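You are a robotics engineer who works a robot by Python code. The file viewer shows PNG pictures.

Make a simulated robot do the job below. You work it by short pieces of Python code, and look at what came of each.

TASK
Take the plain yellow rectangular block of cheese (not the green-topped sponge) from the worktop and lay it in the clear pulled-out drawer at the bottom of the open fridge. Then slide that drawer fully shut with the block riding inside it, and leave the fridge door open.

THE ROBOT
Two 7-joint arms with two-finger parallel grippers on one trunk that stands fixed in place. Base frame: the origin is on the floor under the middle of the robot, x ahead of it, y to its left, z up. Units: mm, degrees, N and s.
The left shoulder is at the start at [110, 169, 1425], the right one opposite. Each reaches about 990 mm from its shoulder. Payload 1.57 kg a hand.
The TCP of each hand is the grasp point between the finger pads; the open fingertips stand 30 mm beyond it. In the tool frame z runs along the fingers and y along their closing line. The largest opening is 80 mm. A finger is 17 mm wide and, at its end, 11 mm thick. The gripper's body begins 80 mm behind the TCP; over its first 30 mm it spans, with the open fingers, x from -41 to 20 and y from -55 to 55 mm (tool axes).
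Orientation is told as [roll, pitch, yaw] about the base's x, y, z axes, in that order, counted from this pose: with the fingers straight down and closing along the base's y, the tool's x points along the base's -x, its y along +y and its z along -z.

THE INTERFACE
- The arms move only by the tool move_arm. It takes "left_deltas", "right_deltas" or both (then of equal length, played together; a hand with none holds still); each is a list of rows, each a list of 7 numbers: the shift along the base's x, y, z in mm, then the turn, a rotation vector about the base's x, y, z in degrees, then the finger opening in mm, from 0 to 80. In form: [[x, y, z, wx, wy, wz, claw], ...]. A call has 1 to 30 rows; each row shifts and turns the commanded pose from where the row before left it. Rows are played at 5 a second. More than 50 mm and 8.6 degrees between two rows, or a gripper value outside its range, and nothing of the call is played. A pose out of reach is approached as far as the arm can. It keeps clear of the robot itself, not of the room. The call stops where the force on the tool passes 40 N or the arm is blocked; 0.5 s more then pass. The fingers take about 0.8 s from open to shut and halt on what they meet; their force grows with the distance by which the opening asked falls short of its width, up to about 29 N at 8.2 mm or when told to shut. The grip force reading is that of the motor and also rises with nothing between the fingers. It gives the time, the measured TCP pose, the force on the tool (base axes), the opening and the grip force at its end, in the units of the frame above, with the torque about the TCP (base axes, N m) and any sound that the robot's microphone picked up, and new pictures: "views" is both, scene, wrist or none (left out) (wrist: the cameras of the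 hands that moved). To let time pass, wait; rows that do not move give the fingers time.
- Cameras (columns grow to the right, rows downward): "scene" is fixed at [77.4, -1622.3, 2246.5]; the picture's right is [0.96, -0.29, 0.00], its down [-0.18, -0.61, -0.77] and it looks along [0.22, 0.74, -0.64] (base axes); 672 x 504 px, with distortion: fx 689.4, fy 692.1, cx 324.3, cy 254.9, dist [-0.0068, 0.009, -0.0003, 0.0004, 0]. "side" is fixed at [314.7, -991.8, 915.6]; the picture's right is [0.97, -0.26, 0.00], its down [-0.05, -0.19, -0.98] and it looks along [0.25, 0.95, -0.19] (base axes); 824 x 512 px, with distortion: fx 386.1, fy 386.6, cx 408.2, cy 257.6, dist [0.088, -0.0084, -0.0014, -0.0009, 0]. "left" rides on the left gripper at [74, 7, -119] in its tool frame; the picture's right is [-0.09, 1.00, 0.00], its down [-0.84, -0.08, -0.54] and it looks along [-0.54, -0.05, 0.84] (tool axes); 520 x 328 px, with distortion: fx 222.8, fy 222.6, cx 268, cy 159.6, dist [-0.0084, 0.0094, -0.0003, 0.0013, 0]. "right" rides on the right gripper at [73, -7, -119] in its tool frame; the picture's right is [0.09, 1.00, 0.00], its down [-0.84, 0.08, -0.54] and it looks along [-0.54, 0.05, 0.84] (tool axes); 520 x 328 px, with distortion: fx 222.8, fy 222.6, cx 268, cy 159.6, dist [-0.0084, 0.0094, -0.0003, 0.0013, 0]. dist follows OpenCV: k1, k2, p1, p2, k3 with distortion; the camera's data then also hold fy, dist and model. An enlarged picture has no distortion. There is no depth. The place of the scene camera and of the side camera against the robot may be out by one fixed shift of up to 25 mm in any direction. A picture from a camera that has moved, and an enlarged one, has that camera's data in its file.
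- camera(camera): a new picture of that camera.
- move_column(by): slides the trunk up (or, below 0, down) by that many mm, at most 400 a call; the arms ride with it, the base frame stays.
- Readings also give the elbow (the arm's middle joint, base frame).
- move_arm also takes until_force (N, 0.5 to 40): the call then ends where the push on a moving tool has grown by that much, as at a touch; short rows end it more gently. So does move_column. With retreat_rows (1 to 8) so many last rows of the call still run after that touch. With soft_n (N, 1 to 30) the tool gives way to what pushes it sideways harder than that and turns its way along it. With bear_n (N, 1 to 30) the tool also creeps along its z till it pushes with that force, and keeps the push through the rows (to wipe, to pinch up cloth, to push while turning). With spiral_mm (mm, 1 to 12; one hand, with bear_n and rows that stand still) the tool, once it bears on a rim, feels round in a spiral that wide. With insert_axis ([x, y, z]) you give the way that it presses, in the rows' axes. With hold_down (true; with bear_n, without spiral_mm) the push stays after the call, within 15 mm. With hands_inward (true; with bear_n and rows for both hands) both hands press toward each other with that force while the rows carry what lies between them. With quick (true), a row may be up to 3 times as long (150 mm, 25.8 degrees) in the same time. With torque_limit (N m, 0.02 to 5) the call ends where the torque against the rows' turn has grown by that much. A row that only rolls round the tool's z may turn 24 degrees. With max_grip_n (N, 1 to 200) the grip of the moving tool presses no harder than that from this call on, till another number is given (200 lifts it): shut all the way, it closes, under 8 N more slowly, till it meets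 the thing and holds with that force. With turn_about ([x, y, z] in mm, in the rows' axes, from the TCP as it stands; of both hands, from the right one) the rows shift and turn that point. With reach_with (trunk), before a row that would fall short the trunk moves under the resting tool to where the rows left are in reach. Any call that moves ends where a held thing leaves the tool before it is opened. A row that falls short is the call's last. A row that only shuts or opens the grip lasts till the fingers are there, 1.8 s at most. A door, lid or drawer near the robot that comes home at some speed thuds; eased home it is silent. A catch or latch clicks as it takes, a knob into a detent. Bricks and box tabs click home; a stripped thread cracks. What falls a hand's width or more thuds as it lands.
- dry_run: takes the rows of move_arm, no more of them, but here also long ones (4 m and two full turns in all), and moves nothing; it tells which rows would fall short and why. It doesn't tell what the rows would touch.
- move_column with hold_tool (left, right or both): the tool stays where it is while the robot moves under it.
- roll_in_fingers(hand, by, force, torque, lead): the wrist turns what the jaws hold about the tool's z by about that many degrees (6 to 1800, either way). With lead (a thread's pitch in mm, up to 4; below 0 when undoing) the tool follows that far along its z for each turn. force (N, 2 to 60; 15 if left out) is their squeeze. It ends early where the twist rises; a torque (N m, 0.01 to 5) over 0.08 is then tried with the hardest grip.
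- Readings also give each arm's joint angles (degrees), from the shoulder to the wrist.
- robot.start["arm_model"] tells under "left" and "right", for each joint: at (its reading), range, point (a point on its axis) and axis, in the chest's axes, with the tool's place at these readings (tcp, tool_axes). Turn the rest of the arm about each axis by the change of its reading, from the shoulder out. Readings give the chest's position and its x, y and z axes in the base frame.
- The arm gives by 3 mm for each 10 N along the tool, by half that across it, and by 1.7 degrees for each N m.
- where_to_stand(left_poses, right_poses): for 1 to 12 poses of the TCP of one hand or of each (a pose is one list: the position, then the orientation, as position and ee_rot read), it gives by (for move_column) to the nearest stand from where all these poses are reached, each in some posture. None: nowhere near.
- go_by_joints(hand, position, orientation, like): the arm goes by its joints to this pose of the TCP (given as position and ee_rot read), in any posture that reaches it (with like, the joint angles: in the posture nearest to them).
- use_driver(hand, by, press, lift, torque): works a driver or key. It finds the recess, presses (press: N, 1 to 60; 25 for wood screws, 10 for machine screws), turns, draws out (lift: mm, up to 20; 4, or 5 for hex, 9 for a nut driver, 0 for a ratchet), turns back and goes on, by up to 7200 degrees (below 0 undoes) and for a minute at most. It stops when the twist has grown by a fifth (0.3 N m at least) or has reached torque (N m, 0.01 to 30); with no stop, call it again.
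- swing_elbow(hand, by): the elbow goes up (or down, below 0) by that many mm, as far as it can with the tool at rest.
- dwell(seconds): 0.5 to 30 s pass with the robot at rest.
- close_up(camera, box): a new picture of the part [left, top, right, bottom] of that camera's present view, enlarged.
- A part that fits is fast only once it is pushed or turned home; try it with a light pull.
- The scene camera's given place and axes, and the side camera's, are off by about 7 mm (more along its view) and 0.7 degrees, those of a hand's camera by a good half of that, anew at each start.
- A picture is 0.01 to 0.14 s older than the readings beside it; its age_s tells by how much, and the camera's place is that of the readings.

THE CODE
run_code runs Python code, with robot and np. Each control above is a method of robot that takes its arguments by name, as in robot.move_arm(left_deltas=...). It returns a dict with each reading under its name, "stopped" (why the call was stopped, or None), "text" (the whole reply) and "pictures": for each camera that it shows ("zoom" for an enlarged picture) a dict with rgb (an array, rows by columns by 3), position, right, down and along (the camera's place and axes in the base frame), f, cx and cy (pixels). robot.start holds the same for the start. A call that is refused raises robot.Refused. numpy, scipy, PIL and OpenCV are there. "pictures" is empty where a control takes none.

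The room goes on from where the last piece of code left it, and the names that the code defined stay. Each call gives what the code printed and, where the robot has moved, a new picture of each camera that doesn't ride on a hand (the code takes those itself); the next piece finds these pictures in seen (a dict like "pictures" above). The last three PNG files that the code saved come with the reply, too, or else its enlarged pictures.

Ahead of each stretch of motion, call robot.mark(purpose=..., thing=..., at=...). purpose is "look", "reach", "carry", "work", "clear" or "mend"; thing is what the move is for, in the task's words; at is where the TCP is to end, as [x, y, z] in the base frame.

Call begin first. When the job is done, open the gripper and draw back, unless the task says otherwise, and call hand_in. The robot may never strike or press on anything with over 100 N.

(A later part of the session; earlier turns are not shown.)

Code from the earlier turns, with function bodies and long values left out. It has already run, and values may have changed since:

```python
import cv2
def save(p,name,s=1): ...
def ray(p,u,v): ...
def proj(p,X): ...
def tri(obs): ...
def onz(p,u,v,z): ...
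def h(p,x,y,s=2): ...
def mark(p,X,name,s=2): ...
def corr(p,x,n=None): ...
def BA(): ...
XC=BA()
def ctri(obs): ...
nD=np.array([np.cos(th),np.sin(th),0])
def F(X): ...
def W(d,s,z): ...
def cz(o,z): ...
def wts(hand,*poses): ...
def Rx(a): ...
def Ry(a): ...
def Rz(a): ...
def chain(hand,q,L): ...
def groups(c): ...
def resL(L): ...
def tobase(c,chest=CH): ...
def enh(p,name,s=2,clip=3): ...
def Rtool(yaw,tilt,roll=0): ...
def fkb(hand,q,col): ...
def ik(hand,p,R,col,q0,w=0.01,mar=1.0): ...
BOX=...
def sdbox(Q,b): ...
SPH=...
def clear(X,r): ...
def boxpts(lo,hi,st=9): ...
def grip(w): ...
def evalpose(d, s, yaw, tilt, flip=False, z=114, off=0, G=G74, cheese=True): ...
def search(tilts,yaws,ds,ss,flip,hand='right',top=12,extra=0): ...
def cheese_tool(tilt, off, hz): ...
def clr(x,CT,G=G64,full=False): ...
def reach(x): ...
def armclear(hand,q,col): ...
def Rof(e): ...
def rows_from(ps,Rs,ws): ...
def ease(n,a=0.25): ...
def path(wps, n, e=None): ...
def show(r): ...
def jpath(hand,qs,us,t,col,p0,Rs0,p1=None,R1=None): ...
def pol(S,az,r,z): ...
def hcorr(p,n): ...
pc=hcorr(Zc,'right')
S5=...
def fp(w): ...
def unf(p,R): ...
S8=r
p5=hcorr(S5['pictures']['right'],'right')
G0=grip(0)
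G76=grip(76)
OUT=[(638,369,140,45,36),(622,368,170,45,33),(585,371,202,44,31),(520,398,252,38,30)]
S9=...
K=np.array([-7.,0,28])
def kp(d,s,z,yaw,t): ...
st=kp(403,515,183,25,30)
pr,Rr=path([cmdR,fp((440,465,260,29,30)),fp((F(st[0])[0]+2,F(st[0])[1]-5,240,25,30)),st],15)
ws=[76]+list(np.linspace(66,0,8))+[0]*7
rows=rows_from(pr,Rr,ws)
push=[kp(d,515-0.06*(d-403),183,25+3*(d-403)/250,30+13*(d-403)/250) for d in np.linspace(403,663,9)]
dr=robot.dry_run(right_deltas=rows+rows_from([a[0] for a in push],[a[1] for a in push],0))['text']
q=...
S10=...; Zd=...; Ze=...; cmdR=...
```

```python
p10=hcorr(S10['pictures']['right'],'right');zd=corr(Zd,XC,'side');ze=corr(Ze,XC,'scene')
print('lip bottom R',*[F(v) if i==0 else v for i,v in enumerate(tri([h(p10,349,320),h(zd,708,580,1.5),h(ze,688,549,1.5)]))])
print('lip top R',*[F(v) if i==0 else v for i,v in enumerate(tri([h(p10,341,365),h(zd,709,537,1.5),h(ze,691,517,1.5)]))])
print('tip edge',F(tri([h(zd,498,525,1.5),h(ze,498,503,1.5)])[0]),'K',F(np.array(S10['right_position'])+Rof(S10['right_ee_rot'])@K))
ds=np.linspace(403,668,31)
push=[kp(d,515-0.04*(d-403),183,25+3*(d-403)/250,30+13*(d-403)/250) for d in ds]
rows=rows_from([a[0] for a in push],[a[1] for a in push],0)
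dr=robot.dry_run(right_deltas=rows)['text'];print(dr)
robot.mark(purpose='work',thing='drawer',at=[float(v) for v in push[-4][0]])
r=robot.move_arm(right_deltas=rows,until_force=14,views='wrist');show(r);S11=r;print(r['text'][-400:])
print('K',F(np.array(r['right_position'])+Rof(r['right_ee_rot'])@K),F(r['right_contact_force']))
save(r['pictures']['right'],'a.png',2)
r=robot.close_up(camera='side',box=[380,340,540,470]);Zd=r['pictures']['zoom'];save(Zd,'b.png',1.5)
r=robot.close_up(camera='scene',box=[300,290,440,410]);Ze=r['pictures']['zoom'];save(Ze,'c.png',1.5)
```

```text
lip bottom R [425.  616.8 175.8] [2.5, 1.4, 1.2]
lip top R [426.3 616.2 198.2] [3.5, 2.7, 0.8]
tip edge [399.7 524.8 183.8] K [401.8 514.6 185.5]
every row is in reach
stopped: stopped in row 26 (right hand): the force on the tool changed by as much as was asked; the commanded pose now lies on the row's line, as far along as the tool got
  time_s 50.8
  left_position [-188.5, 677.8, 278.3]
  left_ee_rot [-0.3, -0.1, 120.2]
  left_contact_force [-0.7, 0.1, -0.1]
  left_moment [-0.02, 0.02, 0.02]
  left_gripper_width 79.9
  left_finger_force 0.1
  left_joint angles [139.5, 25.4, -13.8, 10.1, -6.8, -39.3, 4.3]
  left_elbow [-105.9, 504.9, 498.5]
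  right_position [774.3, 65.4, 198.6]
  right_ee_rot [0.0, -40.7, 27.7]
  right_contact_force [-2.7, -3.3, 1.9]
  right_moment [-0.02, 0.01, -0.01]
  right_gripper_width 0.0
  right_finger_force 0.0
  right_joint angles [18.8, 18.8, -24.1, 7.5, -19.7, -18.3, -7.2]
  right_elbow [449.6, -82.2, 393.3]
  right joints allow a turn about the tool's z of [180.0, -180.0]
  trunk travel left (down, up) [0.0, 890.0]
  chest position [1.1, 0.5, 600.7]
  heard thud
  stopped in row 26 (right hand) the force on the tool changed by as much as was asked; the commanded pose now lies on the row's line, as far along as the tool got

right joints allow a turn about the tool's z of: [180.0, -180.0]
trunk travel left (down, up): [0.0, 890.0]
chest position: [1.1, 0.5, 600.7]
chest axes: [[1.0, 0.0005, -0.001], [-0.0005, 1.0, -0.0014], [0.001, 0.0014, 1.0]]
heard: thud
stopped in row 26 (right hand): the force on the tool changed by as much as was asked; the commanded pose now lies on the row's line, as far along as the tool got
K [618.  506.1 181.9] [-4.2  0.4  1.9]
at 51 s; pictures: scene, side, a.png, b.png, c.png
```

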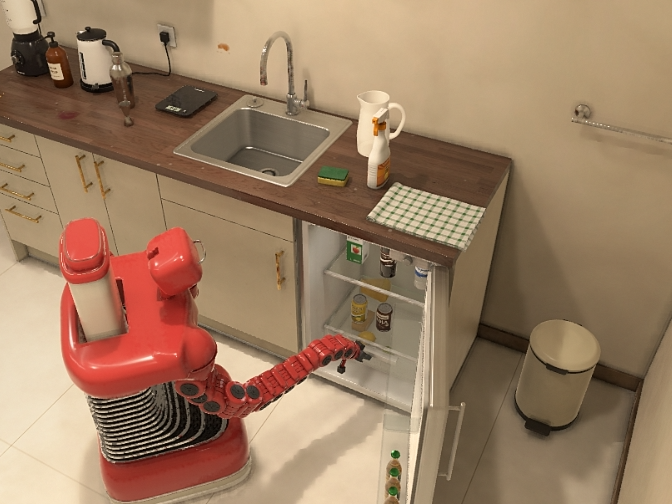

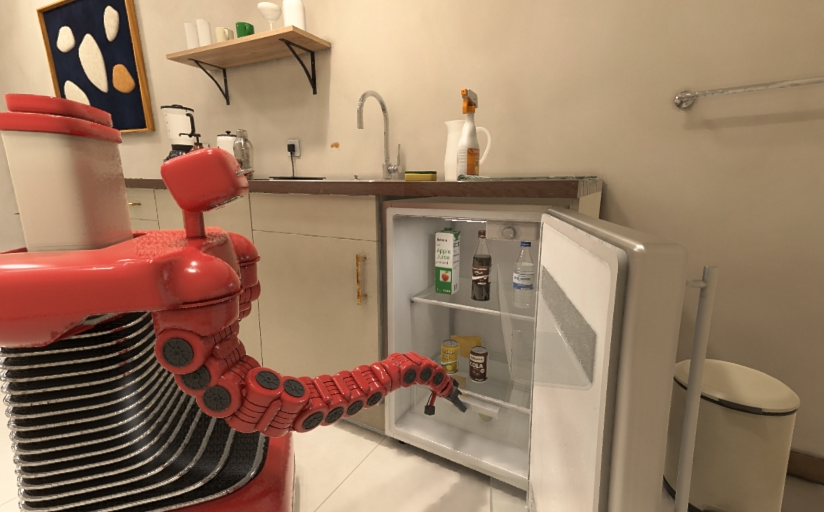

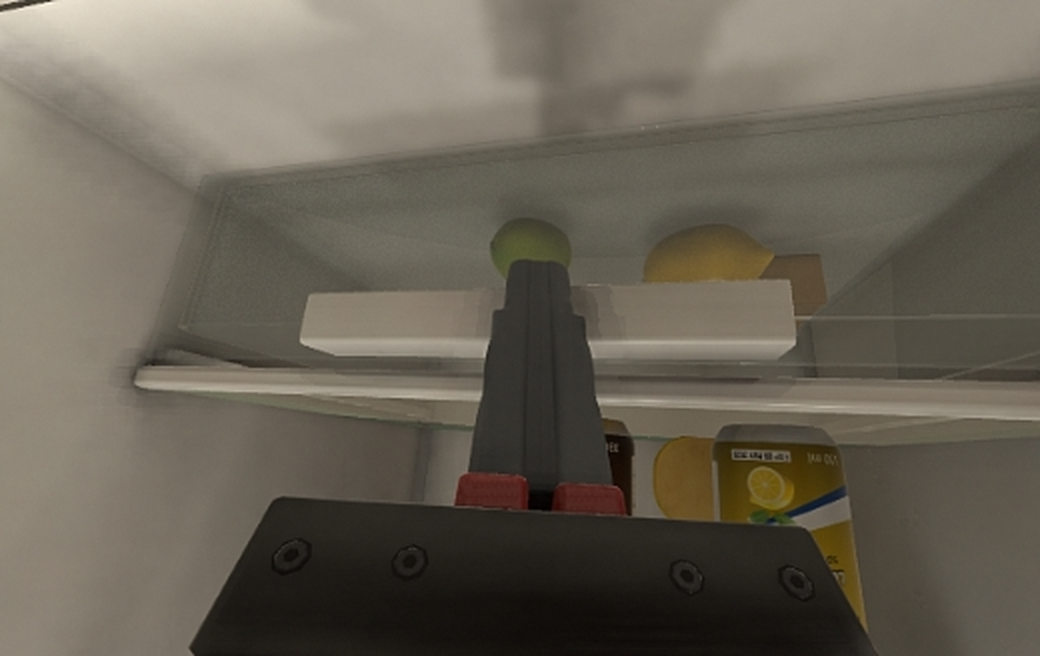

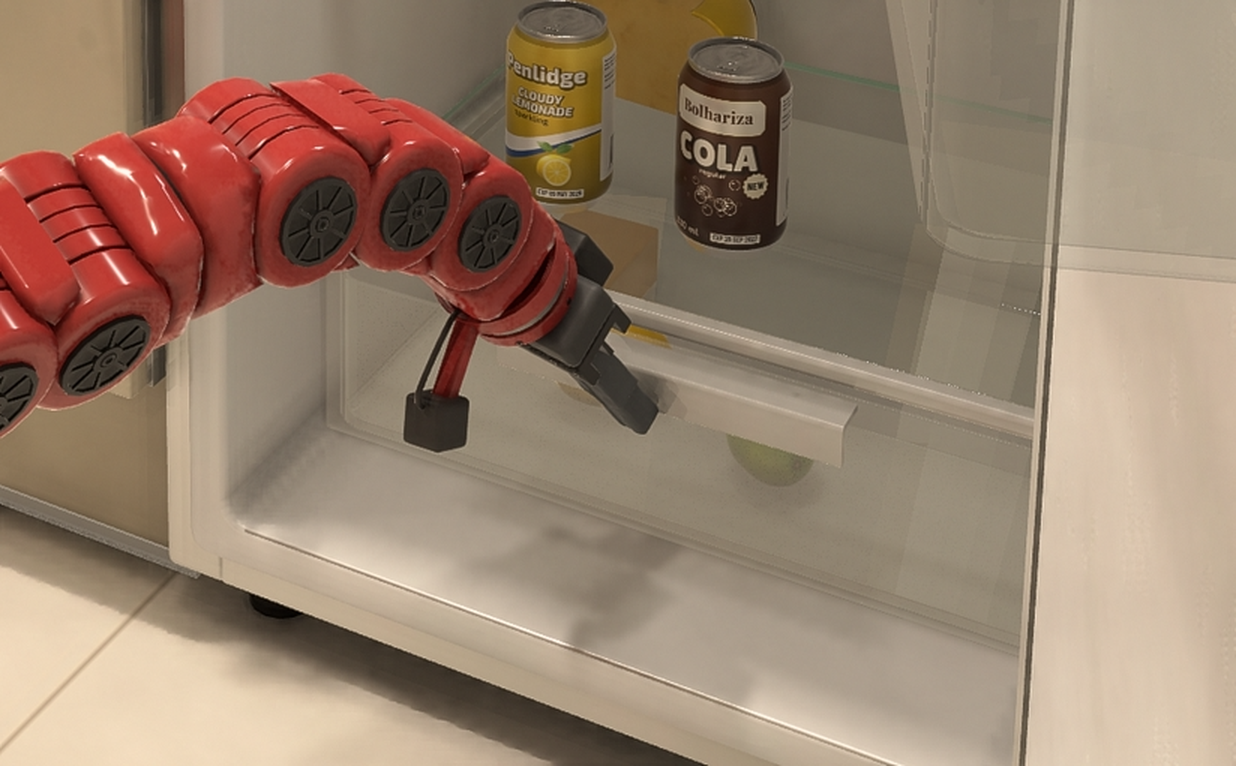

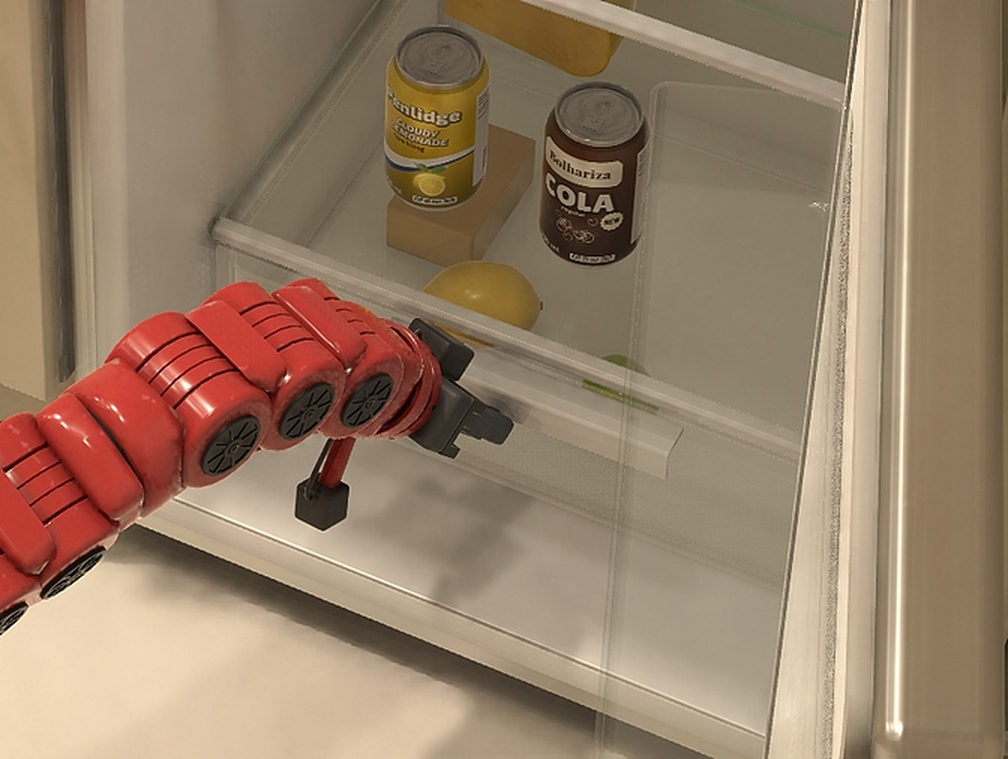

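```python
zd=corr(Zd,XC,'side');ze=corr(Ze,XC,'scene')
print('lip bottom R',F(tri([h(zd,842,467,1.5),h(ze,667,478,1.5)])[0]),'handle back',F(tri([h(zd,857,407,1.5),h(ze,684,428,1.5)])[0]))
Zd0,Ze0=Zd,Ze
p0=np.array(S11['right_position']);Rn=Rof(S11['right_ee_rot'])
pr,Rr=path([(p0,Rn),fp((550,500,205,27,38)),fp((440,505,250,25,31))],11)
ws=[0,0,0]+list(np.linspace(15,80,6))+[80]*3
rows=rows_from(pr,Rr,ws)
dr=robot.dry_run(right_deltas=rows)['text'];print(dr)
if dr.startswith('every row'):
    robot.mark(purpose='clear',thing='drawer',at=[float(v) for v in pr[-1]])
    r=robot.move_arm(right_deltas=rows,views='wrist');show(r);S12=r
    save(r['pictures']['right'],'a.png',2)
    r=robot.close_up(camera='side',box=[380,340,540,470]);Zd=r['pictures']['zoom'];save(Zd,'b.png',1.5)
    r=robot.close_up(camera='scene',box=[300,290,440,410]);Ze=r['pictures']['zoom'];save(Ze,'c.png',1.5)
    for a,b,(x,y) in [(Zd0,Zd,(842,440)),(Ze0,Ze,(670,450))]:
        x,y=int(x/1.5),int(y/1.5);g=lambda p:cv2.cvtColor(p['rgb'],cv2.COLOR_RGB2GRAY).astype(np.float32)
        m=cv2.matchTemplate(g(b)[y-35:y+35,x-35:x+35],g(a)[y-25:y+25,x-25:x+25],cv2.TM_CCOEFF_NORMED);print('handle shift px',np.array(cv2.minMaxLoc(m)[3])-10,m.max())
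```

```text
lip bottom R [627.4 616.  172.6] handle back [651.7 615.5 194.1]
every row is in reach
stopped: None
  time_s 53.6
  left_position [-188.4, 677.8, 278.3]
  left_ee_rot [-0.3, -0.1, 120.2]
  left_contact_force [0.5, 0.2, -0.1]
  left_moment [0.0, -0.05, 0.0]
  left_gripper_width 79.9
  left_finger_force 0.1
  left_joint angles [139.5, 25.4, -13.8, 10.1, -6.8, -39.3, 4.3]
  left_elbow [-104.2, 506.1, 501.3]
  right_position [669.3, -46.4, 251.3]
  right_ee_rot [0.1, -31.7, 25.0]
  right_contact_force [-0.8, 0.3, 0.2]
  right_moment [0.02, 0.0, -0.02]
  right_gripper_width 79.7
  right_finger_force 0.1
  right_joint angles [10.6, 10.5, -28.4, 25.3, -39.9, -34.5, -37.0]
  right_elbow [378.6, -55.2, 388.6]
  right joints allow a turn about the tool's z of [210.0, -170.0]
  trunk travel left (down, up) [0.0, 890.0]
  chest position [1.0, 0.4, 600.7]
handle shift px [0 0] 0.9943967
handle shift px [0 0] 0.9884137
at 54 s; pictures: scene, side, a.png, b.png, c.png
```

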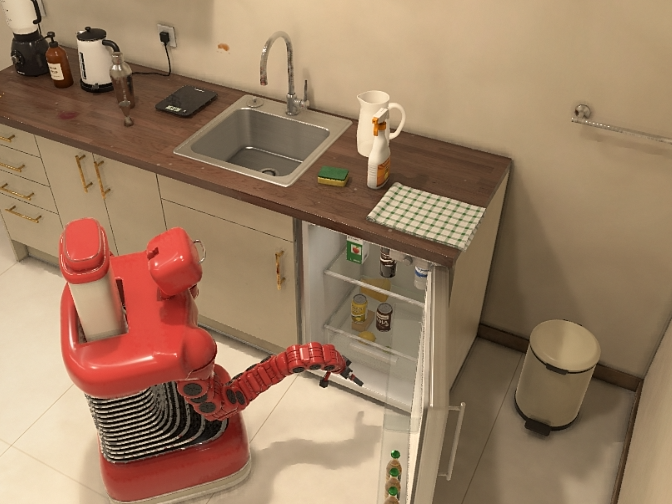

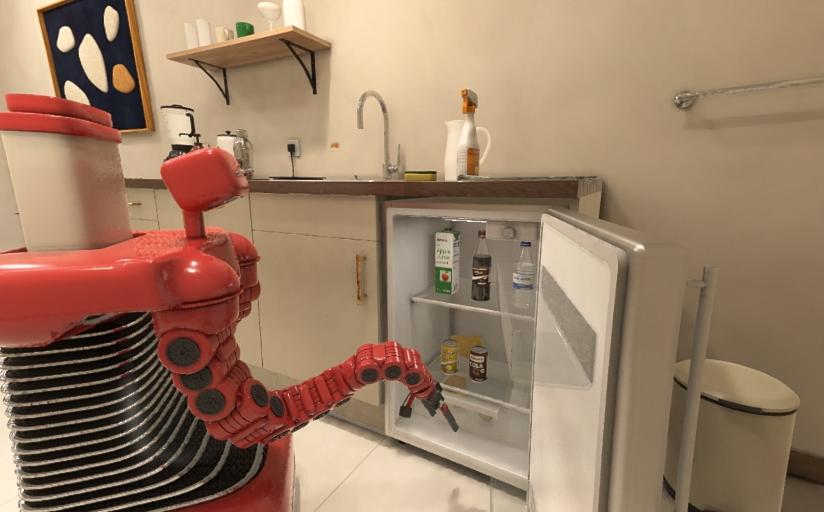

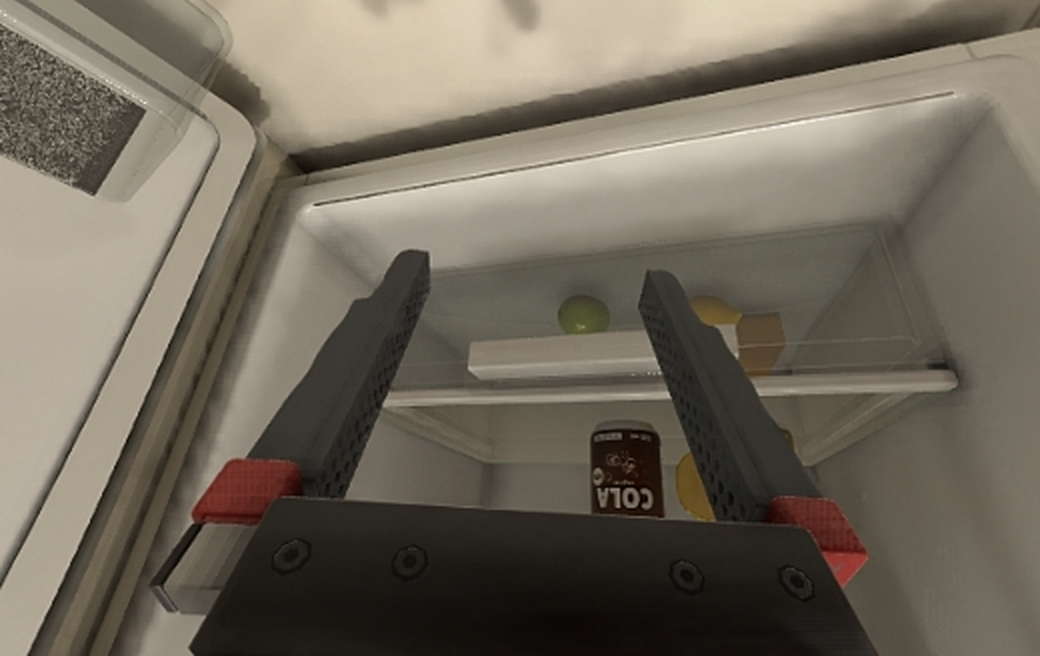

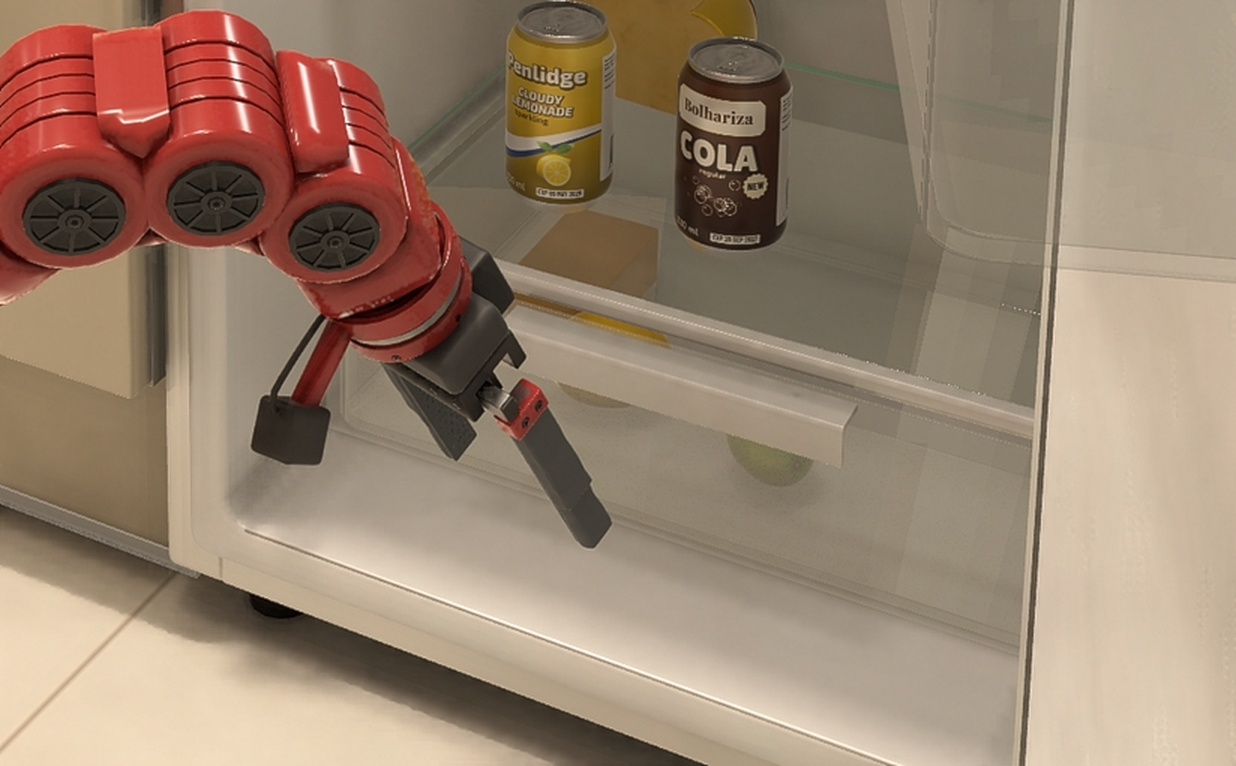

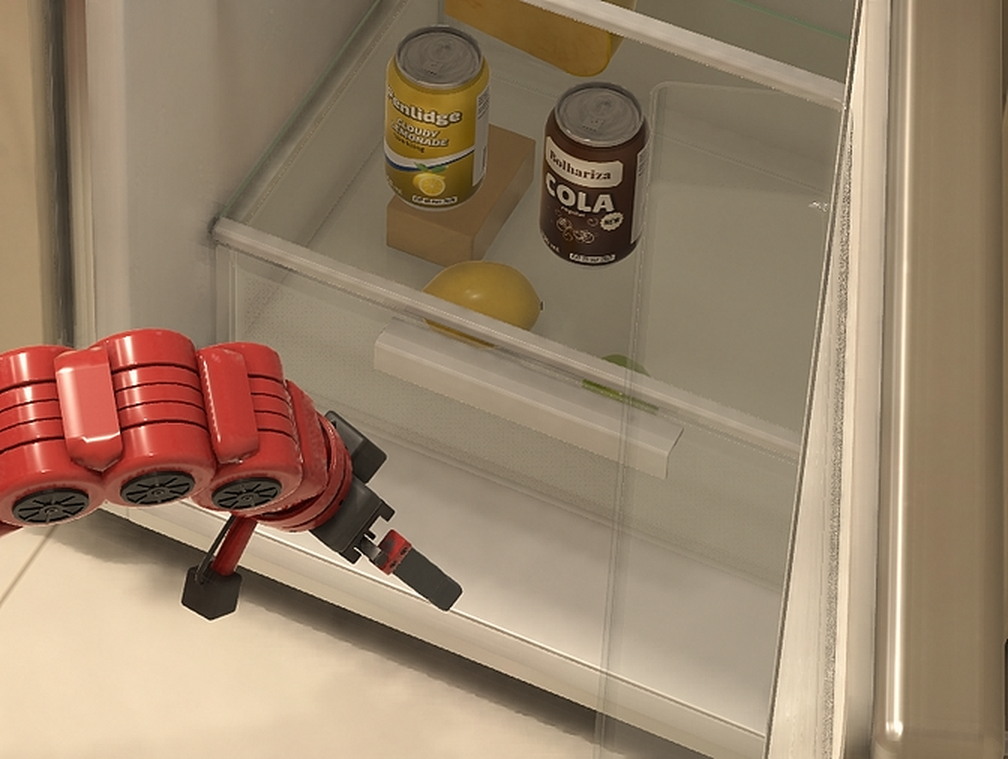

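Request:
hand_in()

```text
Handed in.
```

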